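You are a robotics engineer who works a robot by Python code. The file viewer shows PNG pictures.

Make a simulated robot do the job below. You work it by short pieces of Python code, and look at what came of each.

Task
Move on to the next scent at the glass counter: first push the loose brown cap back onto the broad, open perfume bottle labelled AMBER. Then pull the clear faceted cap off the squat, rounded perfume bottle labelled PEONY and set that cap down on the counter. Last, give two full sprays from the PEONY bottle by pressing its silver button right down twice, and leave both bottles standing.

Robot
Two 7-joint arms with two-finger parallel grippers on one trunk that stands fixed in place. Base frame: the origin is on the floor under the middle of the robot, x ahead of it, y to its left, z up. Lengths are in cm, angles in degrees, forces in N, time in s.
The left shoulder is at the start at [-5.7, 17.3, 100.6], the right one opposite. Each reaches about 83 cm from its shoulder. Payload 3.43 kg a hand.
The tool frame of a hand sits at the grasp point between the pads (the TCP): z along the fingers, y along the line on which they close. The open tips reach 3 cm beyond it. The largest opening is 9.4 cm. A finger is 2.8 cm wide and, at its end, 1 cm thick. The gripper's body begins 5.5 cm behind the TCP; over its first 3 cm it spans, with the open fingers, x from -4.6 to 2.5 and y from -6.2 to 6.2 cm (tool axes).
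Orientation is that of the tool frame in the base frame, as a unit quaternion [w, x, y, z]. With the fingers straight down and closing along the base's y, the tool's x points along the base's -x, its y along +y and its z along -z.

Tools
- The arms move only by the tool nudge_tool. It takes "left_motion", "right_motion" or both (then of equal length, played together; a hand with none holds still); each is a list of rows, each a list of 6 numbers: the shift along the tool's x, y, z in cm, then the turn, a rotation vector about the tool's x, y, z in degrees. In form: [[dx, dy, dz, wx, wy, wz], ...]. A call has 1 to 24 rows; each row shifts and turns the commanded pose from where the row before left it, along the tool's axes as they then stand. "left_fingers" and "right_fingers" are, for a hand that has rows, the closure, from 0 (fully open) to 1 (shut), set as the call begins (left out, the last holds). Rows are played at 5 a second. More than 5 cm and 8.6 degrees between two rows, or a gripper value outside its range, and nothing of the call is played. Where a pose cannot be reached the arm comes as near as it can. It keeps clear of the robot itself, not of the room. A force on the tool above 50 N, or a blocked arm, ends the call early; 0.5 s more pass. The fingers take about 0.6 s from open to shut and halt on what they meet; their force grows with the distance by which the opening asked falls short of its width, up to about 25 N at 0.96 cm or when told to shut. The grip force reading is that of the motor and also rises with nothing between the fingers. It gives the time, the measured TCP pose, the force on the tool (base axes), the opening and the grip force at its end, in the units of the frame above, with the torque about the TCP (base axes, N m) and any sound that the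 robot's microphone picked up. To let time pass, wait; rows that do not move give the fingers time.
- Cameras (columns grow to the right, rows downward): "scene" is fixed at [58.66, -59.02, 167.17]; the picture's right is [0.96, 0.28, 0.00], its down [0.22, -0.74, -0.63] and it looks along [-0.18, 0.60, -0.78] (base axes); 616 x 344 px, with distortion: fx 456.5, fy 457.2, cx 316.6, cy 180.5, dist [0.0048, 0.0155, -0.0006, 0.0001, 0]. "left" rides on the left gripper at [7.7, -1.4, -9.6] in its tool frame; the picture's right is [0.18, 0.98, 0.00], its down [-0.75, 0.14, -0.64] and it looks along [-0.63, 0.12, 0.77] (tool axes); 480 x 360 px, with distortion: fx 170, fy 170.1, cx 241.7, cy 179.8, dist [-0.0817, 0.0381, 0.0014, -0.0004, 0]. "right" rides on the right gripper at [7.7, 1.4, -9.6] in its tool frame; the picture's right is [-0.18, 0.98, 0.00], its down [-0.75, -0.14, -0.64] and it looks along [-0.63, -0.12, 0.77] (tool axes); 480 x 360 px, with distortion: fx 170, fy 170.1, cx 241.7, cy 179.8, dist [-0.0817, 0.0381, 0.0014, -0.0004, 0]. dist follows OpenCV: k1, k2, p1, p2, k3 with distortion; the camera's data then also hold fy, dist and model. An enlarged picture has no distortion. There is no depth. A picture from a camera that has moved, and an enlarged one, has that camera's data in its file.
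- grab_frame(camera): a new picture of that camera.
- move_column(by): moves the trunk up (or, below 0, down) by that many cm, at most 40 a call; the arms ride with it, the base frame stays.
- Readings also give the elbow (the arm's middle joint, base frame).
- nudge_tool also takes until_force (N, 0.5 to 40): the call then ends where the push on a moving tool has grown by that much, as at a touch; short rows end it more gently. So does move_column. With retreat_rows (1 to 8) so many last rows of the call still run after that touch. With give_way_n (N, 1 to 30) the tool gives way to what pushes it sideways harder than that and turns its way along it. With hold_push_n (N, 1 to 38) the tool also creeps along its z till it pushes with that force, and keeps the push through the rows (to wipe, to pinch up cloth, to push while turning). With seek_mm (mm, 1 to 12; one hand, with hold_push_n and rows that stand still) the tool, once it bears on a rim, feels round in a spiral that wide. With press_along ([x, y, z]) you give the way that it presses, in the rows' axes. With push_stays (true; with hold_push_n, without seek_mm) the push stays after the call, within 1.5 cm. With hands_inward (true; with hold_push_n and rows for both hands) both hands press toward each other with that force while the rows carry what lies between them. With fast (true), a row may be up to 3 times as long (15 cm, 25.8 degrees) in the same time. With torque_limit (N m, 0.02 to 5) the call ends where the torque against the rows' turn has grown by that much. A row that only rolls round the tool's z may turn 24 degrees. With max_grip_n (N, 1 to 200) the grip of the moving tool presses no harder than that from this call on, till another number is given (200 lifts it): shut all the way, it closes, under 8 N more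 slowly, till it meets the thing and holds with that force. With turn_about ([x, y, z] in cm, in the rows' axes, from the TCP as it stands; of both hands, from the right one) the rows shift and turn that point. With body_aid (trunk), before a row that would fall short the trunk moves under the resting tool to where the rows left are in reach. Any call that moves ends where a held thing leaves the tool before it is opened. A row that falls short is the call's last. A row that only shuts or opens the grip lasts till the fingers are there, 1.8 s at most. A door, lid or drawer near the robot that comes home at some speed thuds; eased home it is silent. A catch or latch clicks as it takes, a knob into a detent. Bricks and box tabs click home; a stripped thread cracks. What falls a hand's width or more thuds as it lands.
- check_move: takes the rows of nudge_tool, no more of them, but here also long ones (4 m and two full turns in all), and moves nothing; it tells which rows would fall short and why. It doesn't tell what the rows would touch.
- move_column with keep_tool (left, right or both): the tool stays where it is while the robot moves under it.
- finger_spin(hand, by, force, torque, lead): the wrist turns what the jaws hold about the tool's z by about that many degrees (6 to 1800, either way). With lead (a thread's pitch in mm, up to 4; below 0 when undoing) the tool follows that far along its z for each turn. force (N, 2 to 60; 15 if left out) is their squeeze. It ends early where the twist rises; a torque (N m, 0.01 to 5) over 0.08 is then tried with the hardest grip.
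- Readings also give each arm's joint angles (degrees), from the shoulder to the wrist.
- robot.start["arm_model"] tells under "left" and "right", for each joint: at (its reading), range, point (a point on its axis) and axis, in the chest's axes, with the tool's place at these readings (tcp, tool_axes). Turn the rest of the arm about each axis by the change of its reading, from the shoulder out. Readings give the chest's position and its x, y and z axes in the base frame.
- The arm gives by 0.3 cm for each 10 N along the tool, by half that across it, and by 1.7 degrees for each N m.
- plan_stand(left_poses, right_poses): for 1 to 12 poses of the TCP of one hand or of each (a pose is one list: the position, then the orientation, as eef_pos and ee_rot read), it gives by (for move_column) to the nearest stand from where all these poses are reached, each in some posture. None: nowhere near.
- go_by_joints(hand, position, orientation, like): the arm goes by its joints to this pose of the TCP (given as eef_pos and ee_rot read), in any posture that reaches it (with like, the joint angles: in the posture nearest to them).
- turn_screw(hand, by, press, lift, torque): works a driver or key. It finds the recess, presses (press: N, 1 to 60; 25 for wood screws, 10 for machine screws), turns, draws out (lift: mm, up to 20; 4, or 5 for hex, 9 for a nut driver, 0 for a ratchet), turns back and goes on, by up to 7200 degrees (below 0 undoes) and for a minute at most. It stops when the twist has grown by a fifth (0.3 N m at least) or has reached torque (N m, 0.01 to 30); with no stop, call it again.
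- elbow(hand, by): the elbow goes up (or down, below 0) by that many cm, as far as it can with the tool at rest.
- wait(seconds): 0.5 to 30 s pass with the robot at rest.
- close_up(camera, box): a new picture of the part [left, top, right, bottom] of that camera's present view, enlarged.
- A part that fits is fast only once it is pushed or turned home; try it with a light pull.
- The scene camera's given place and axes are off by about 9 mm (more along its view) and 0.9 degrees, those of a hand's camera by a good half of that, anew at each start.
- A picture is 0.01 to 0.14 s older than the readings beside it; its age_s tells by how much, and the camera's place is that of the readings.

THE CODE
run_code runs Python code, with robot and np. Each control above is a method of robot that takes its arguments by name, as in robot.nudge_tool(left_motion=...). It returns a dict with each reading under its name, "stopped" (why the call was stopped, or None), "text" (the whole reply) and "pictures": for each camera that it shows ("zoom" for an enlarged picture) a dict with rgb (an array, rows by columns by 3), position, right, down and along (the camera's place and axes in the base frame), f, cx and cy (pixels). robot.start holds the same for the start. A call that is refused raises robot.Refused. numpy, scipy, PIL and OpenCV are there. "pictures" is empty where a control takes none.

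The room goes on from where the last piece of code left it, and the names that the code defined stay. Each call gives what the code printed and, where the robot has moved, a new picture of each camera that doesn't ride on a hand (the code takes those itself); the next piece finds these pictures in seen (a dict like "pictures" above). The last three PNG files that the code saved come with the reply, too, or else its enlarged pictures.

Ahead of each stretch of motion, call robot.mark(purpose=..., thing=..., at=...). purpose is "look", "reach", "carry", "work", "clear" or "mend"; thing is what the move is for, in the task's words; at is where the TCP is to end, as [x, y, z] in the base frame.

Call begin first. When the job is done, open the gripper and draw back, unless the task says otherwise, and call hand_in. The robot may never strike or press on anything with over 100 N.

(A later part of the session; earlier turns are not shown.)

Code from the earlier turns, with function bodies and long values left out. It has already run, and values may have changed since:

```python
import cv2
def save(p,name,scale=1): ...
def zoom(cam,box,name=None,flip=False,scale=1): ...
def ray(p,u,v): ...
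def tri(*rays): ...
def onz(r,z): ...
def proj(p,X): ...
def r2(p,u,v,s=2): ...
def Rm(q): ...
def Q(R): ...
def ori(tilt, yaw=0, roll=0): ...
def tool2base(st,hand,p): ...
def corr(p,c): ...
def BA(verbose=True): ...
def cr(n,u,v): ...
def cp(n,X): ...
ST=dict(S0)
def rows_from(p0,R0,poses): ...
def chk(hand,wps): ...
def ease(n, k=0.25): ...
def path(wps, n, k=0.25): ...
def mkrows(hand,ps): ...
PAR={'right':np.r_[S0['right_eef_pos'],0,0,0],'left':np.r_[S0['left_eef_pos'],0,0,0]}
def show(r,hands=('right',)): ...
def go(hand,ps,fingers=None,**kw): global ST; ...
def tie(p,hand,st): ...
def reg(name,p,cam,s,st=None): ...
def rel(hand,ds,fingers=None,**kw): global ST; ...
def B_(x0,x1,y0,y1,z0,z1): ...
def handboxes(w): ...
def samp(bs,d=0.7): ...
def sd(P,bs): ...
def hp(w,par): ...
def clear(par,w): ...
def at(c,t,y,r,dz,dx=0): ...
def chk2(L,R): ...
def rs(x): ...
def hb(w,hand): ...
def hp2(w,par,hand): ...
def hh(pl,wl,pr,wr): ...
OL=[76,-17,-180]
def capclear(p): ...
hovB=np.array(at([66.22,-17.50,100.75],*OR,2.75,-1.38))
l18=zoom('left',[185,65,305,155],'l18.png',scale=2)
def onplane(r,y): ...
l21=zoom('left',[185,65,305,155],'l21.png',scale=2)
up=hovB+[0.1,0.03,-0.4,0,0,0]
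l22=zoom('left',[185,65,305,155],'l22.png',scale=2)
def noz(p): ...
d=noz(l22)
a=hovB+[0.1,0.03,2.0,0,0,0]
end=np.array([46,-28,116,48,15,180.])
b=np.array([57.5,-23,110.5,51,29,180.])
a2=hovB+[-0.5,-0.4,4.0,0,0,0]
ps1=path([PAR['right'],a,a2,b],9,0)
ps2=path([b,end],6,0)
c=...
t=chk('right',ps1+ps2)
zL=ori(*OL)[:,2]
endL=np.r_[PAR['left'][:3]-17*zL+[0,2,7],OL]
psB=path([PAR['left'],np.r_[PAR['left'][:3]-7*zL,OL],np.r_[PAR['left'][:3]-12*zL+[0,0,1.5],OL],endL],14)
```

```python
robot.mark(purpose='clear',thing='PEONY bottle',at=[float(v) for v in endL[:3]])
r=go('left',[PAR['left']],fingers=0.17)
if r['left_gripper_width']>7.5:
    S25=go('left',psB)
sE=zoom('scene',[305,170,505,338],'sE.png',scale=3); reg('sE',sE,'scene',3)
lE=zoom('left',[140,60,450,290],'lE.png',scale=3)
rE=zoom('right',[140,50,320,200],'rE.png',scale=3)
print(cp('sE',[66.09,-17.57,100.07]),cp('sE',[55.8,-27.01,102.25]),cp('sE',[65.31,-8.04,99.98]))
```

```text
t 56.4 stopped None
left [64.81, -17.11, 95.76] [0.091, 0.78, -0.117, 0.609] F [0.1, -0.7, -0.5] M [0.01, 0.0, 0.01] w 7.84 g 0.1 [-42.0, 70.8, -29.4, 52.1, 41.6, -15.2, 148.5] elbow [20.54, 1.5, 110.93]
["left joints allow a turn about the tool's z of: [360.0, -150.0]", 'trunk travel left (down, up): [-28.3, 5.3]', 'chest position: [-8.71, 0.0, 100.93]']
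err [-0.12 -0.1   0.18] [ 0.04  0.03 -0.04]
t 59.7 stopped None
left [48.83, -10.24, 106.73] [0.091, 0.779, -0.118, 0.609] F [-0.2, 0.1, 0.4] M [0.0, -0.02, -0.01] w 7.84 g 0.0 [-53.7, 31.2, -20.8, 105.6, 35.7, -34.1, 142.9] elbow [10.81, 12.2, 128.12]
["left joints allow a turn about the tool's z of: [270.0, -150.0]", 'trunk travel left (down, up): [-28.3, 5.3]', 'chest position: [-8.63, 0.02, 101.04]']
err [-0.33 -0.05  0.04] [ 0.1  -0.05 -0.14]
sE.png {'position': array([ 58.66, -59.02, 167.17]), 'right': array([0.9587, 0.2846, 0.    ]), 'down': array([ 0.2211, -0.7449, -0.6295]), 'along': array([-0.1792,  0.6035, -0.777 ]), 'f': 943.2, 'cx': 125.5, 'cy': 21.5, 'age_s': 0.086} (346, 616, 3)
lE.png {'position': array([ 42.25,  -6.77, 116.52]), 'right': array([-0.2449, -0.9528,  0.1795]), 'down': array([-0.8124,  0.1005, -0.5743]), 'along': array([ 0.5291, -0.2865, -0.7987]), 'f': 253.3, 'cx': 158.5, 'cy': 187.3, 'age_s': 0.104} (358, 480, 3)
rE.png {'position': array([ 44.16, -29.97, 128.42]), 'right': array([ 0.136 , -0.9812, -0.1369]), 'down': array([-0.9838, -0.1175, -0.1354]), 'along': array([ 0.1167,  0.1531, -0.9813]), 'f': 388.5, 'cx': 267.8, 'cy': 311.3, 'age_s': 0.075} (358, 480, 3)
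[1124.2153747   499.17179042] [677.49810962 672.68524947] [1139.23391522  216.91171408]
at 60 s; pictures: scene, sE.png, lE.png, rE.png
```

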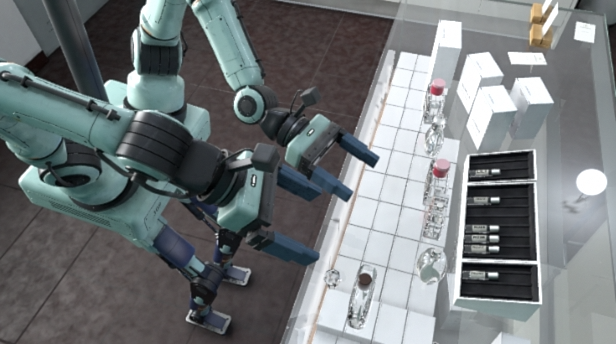

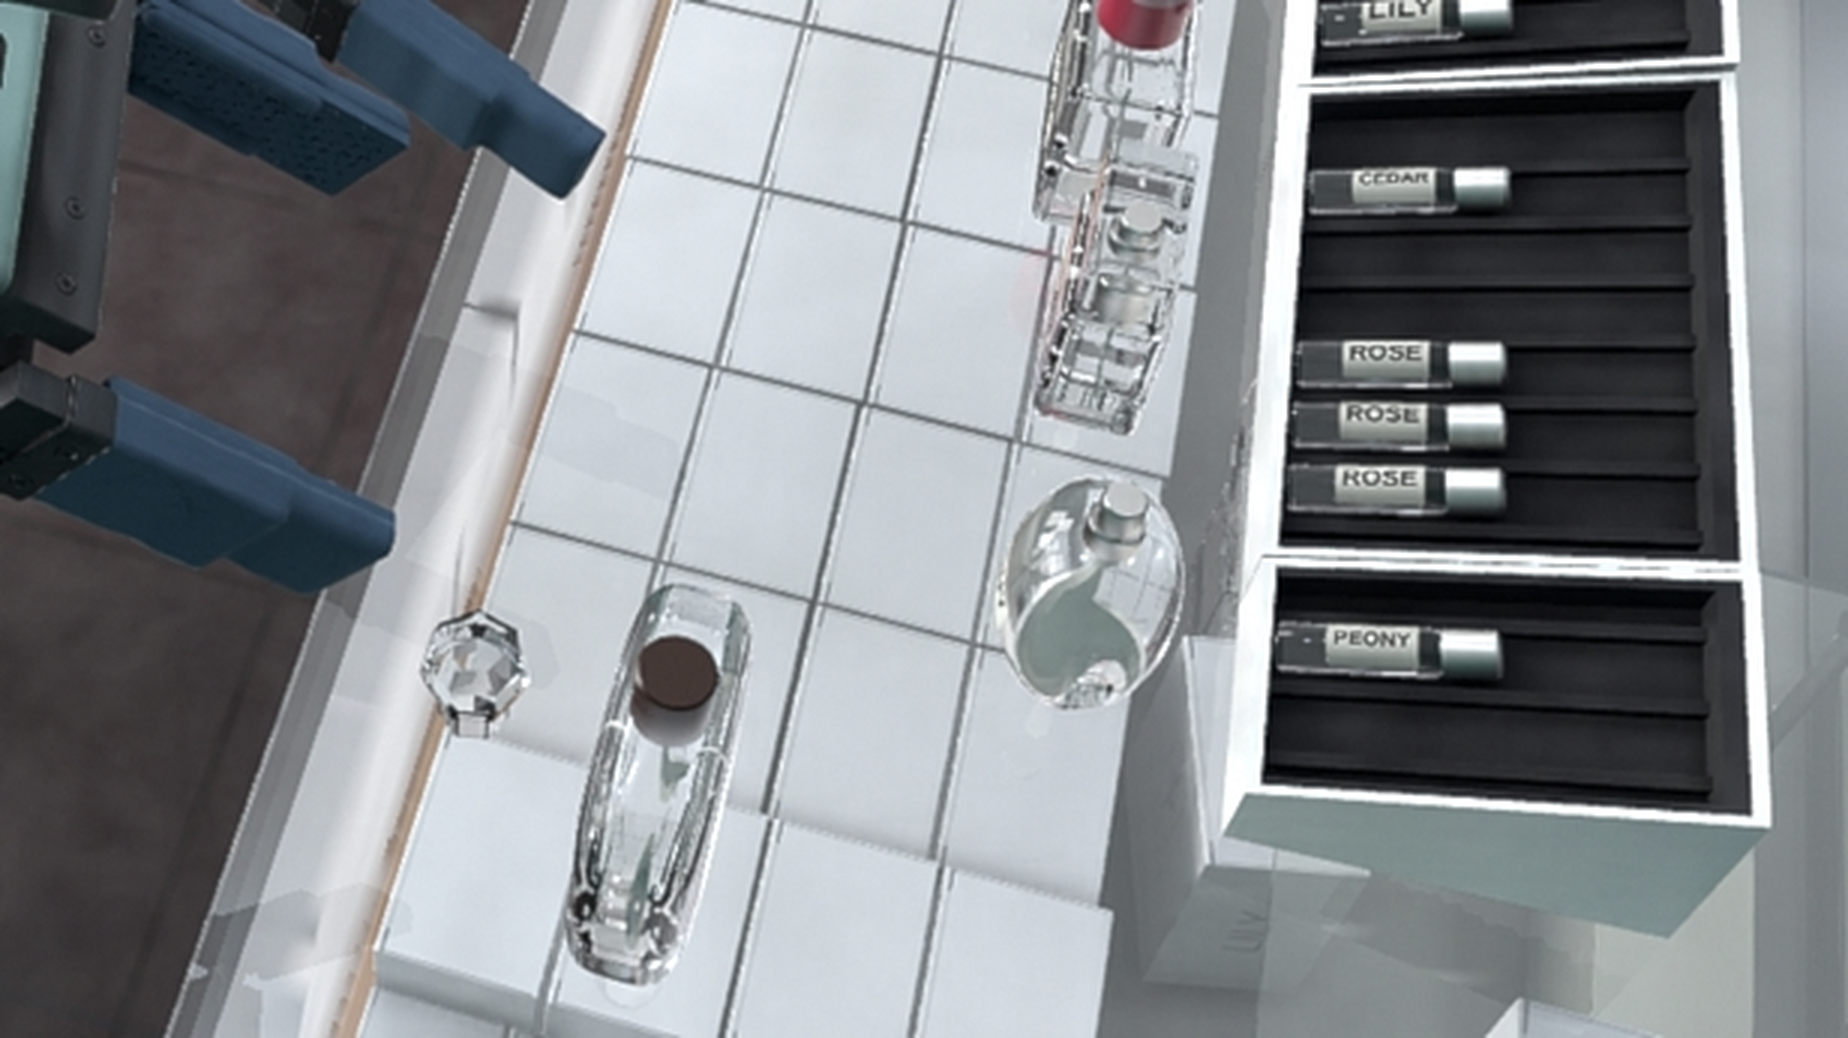

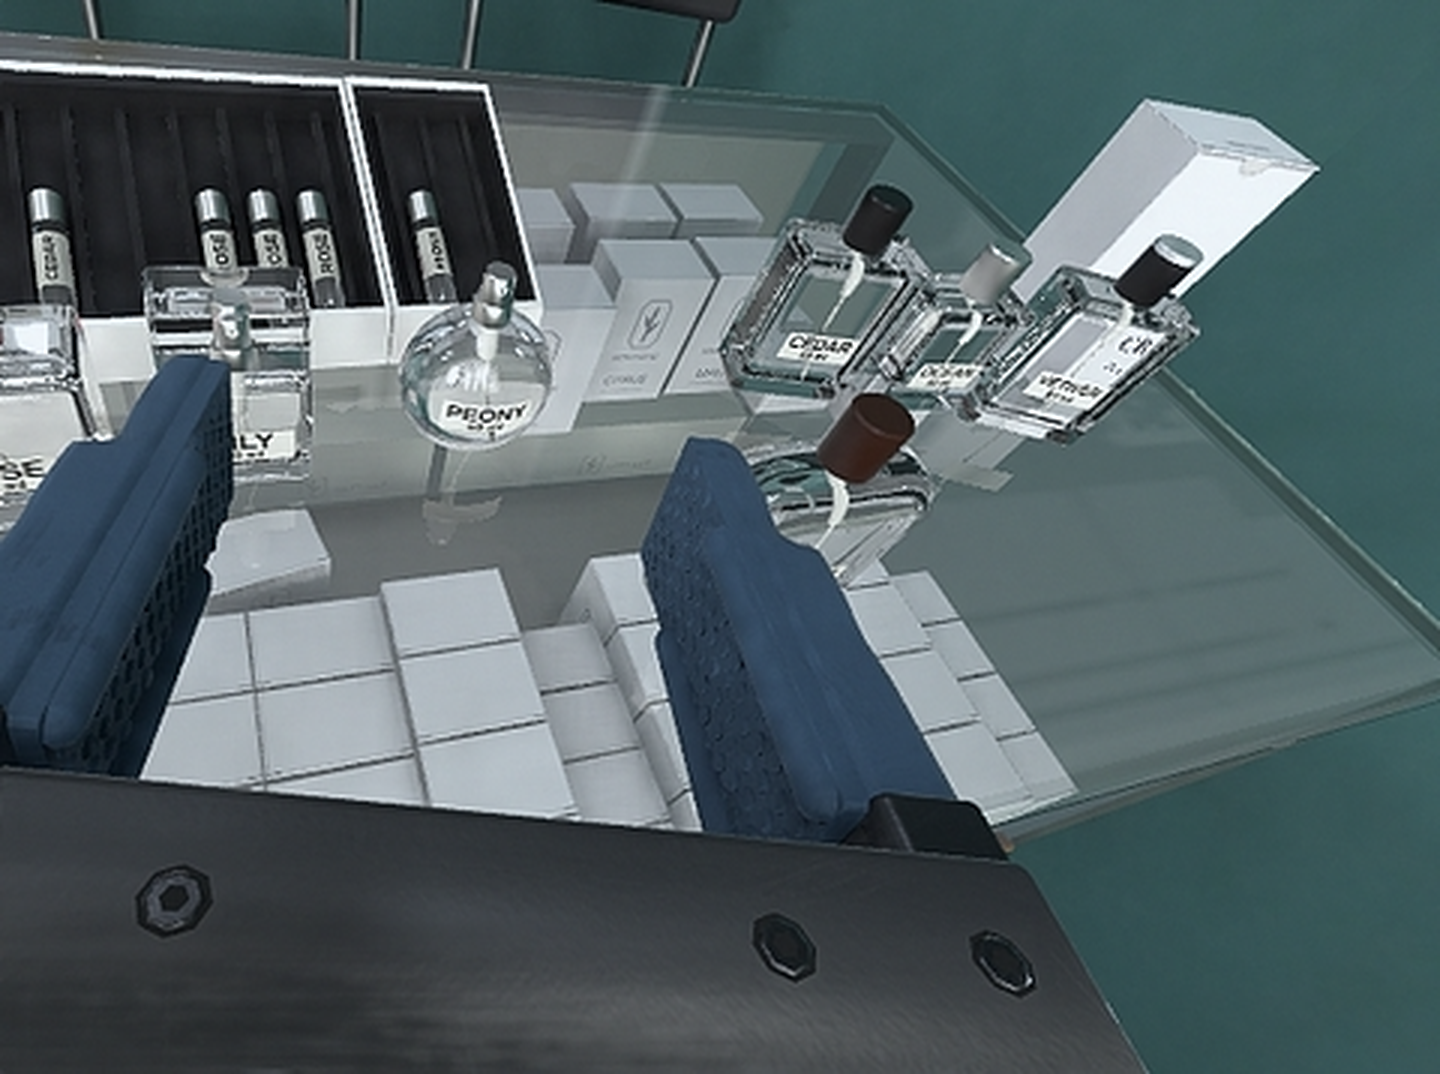

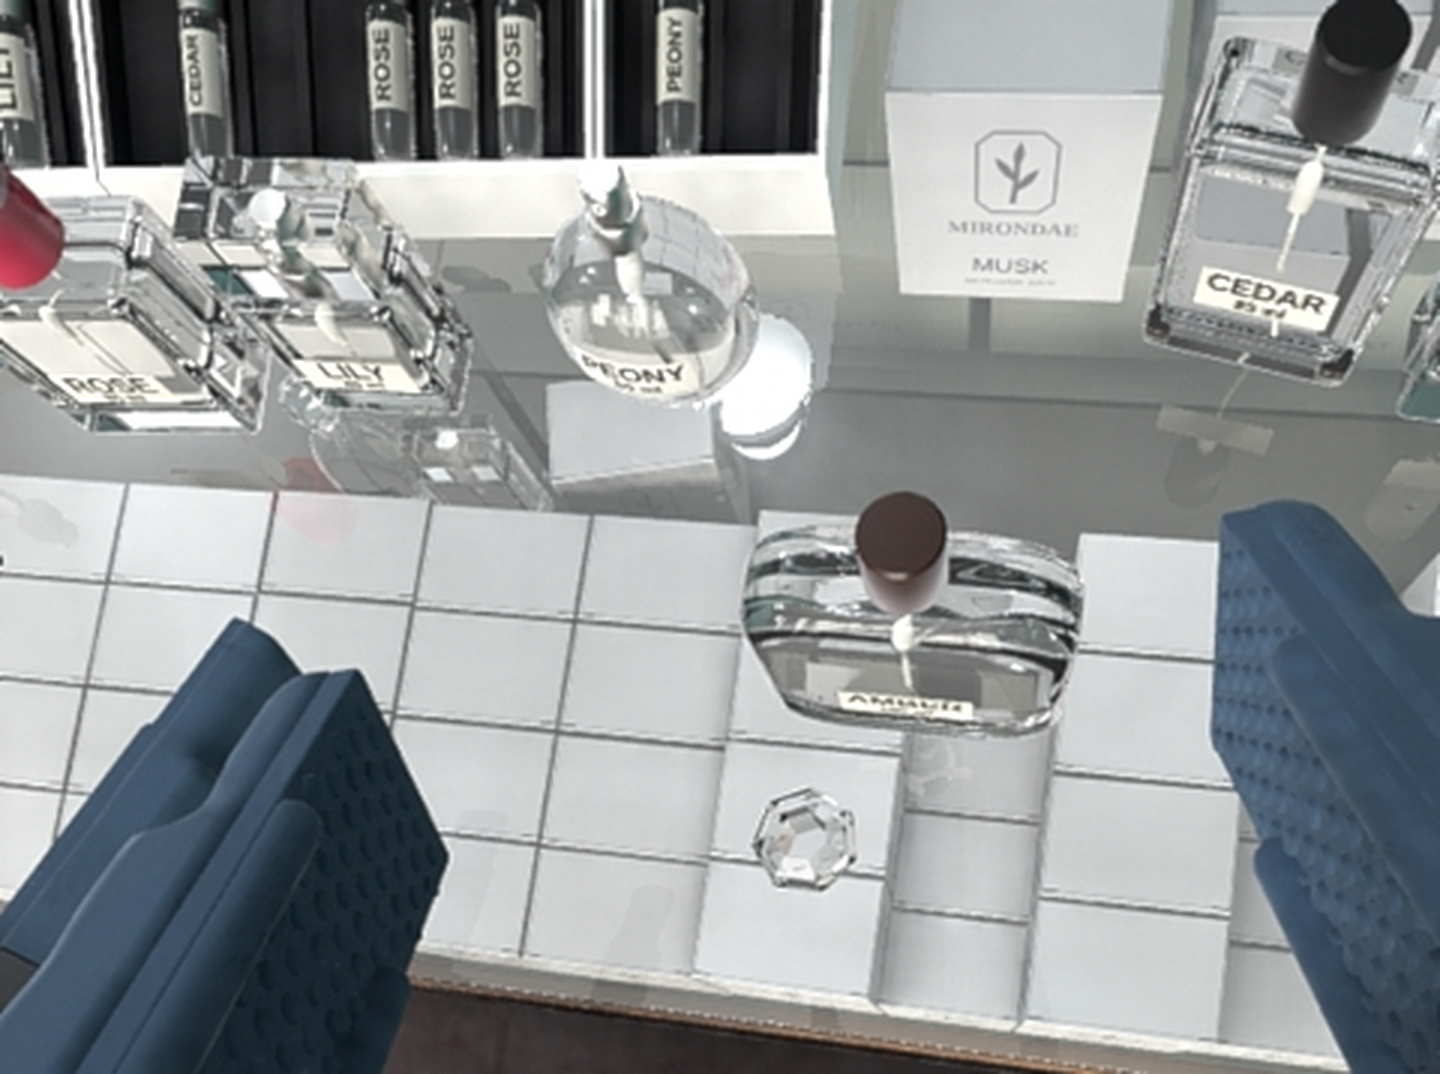

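Request:
hand_in()

```text
Handed in.
```

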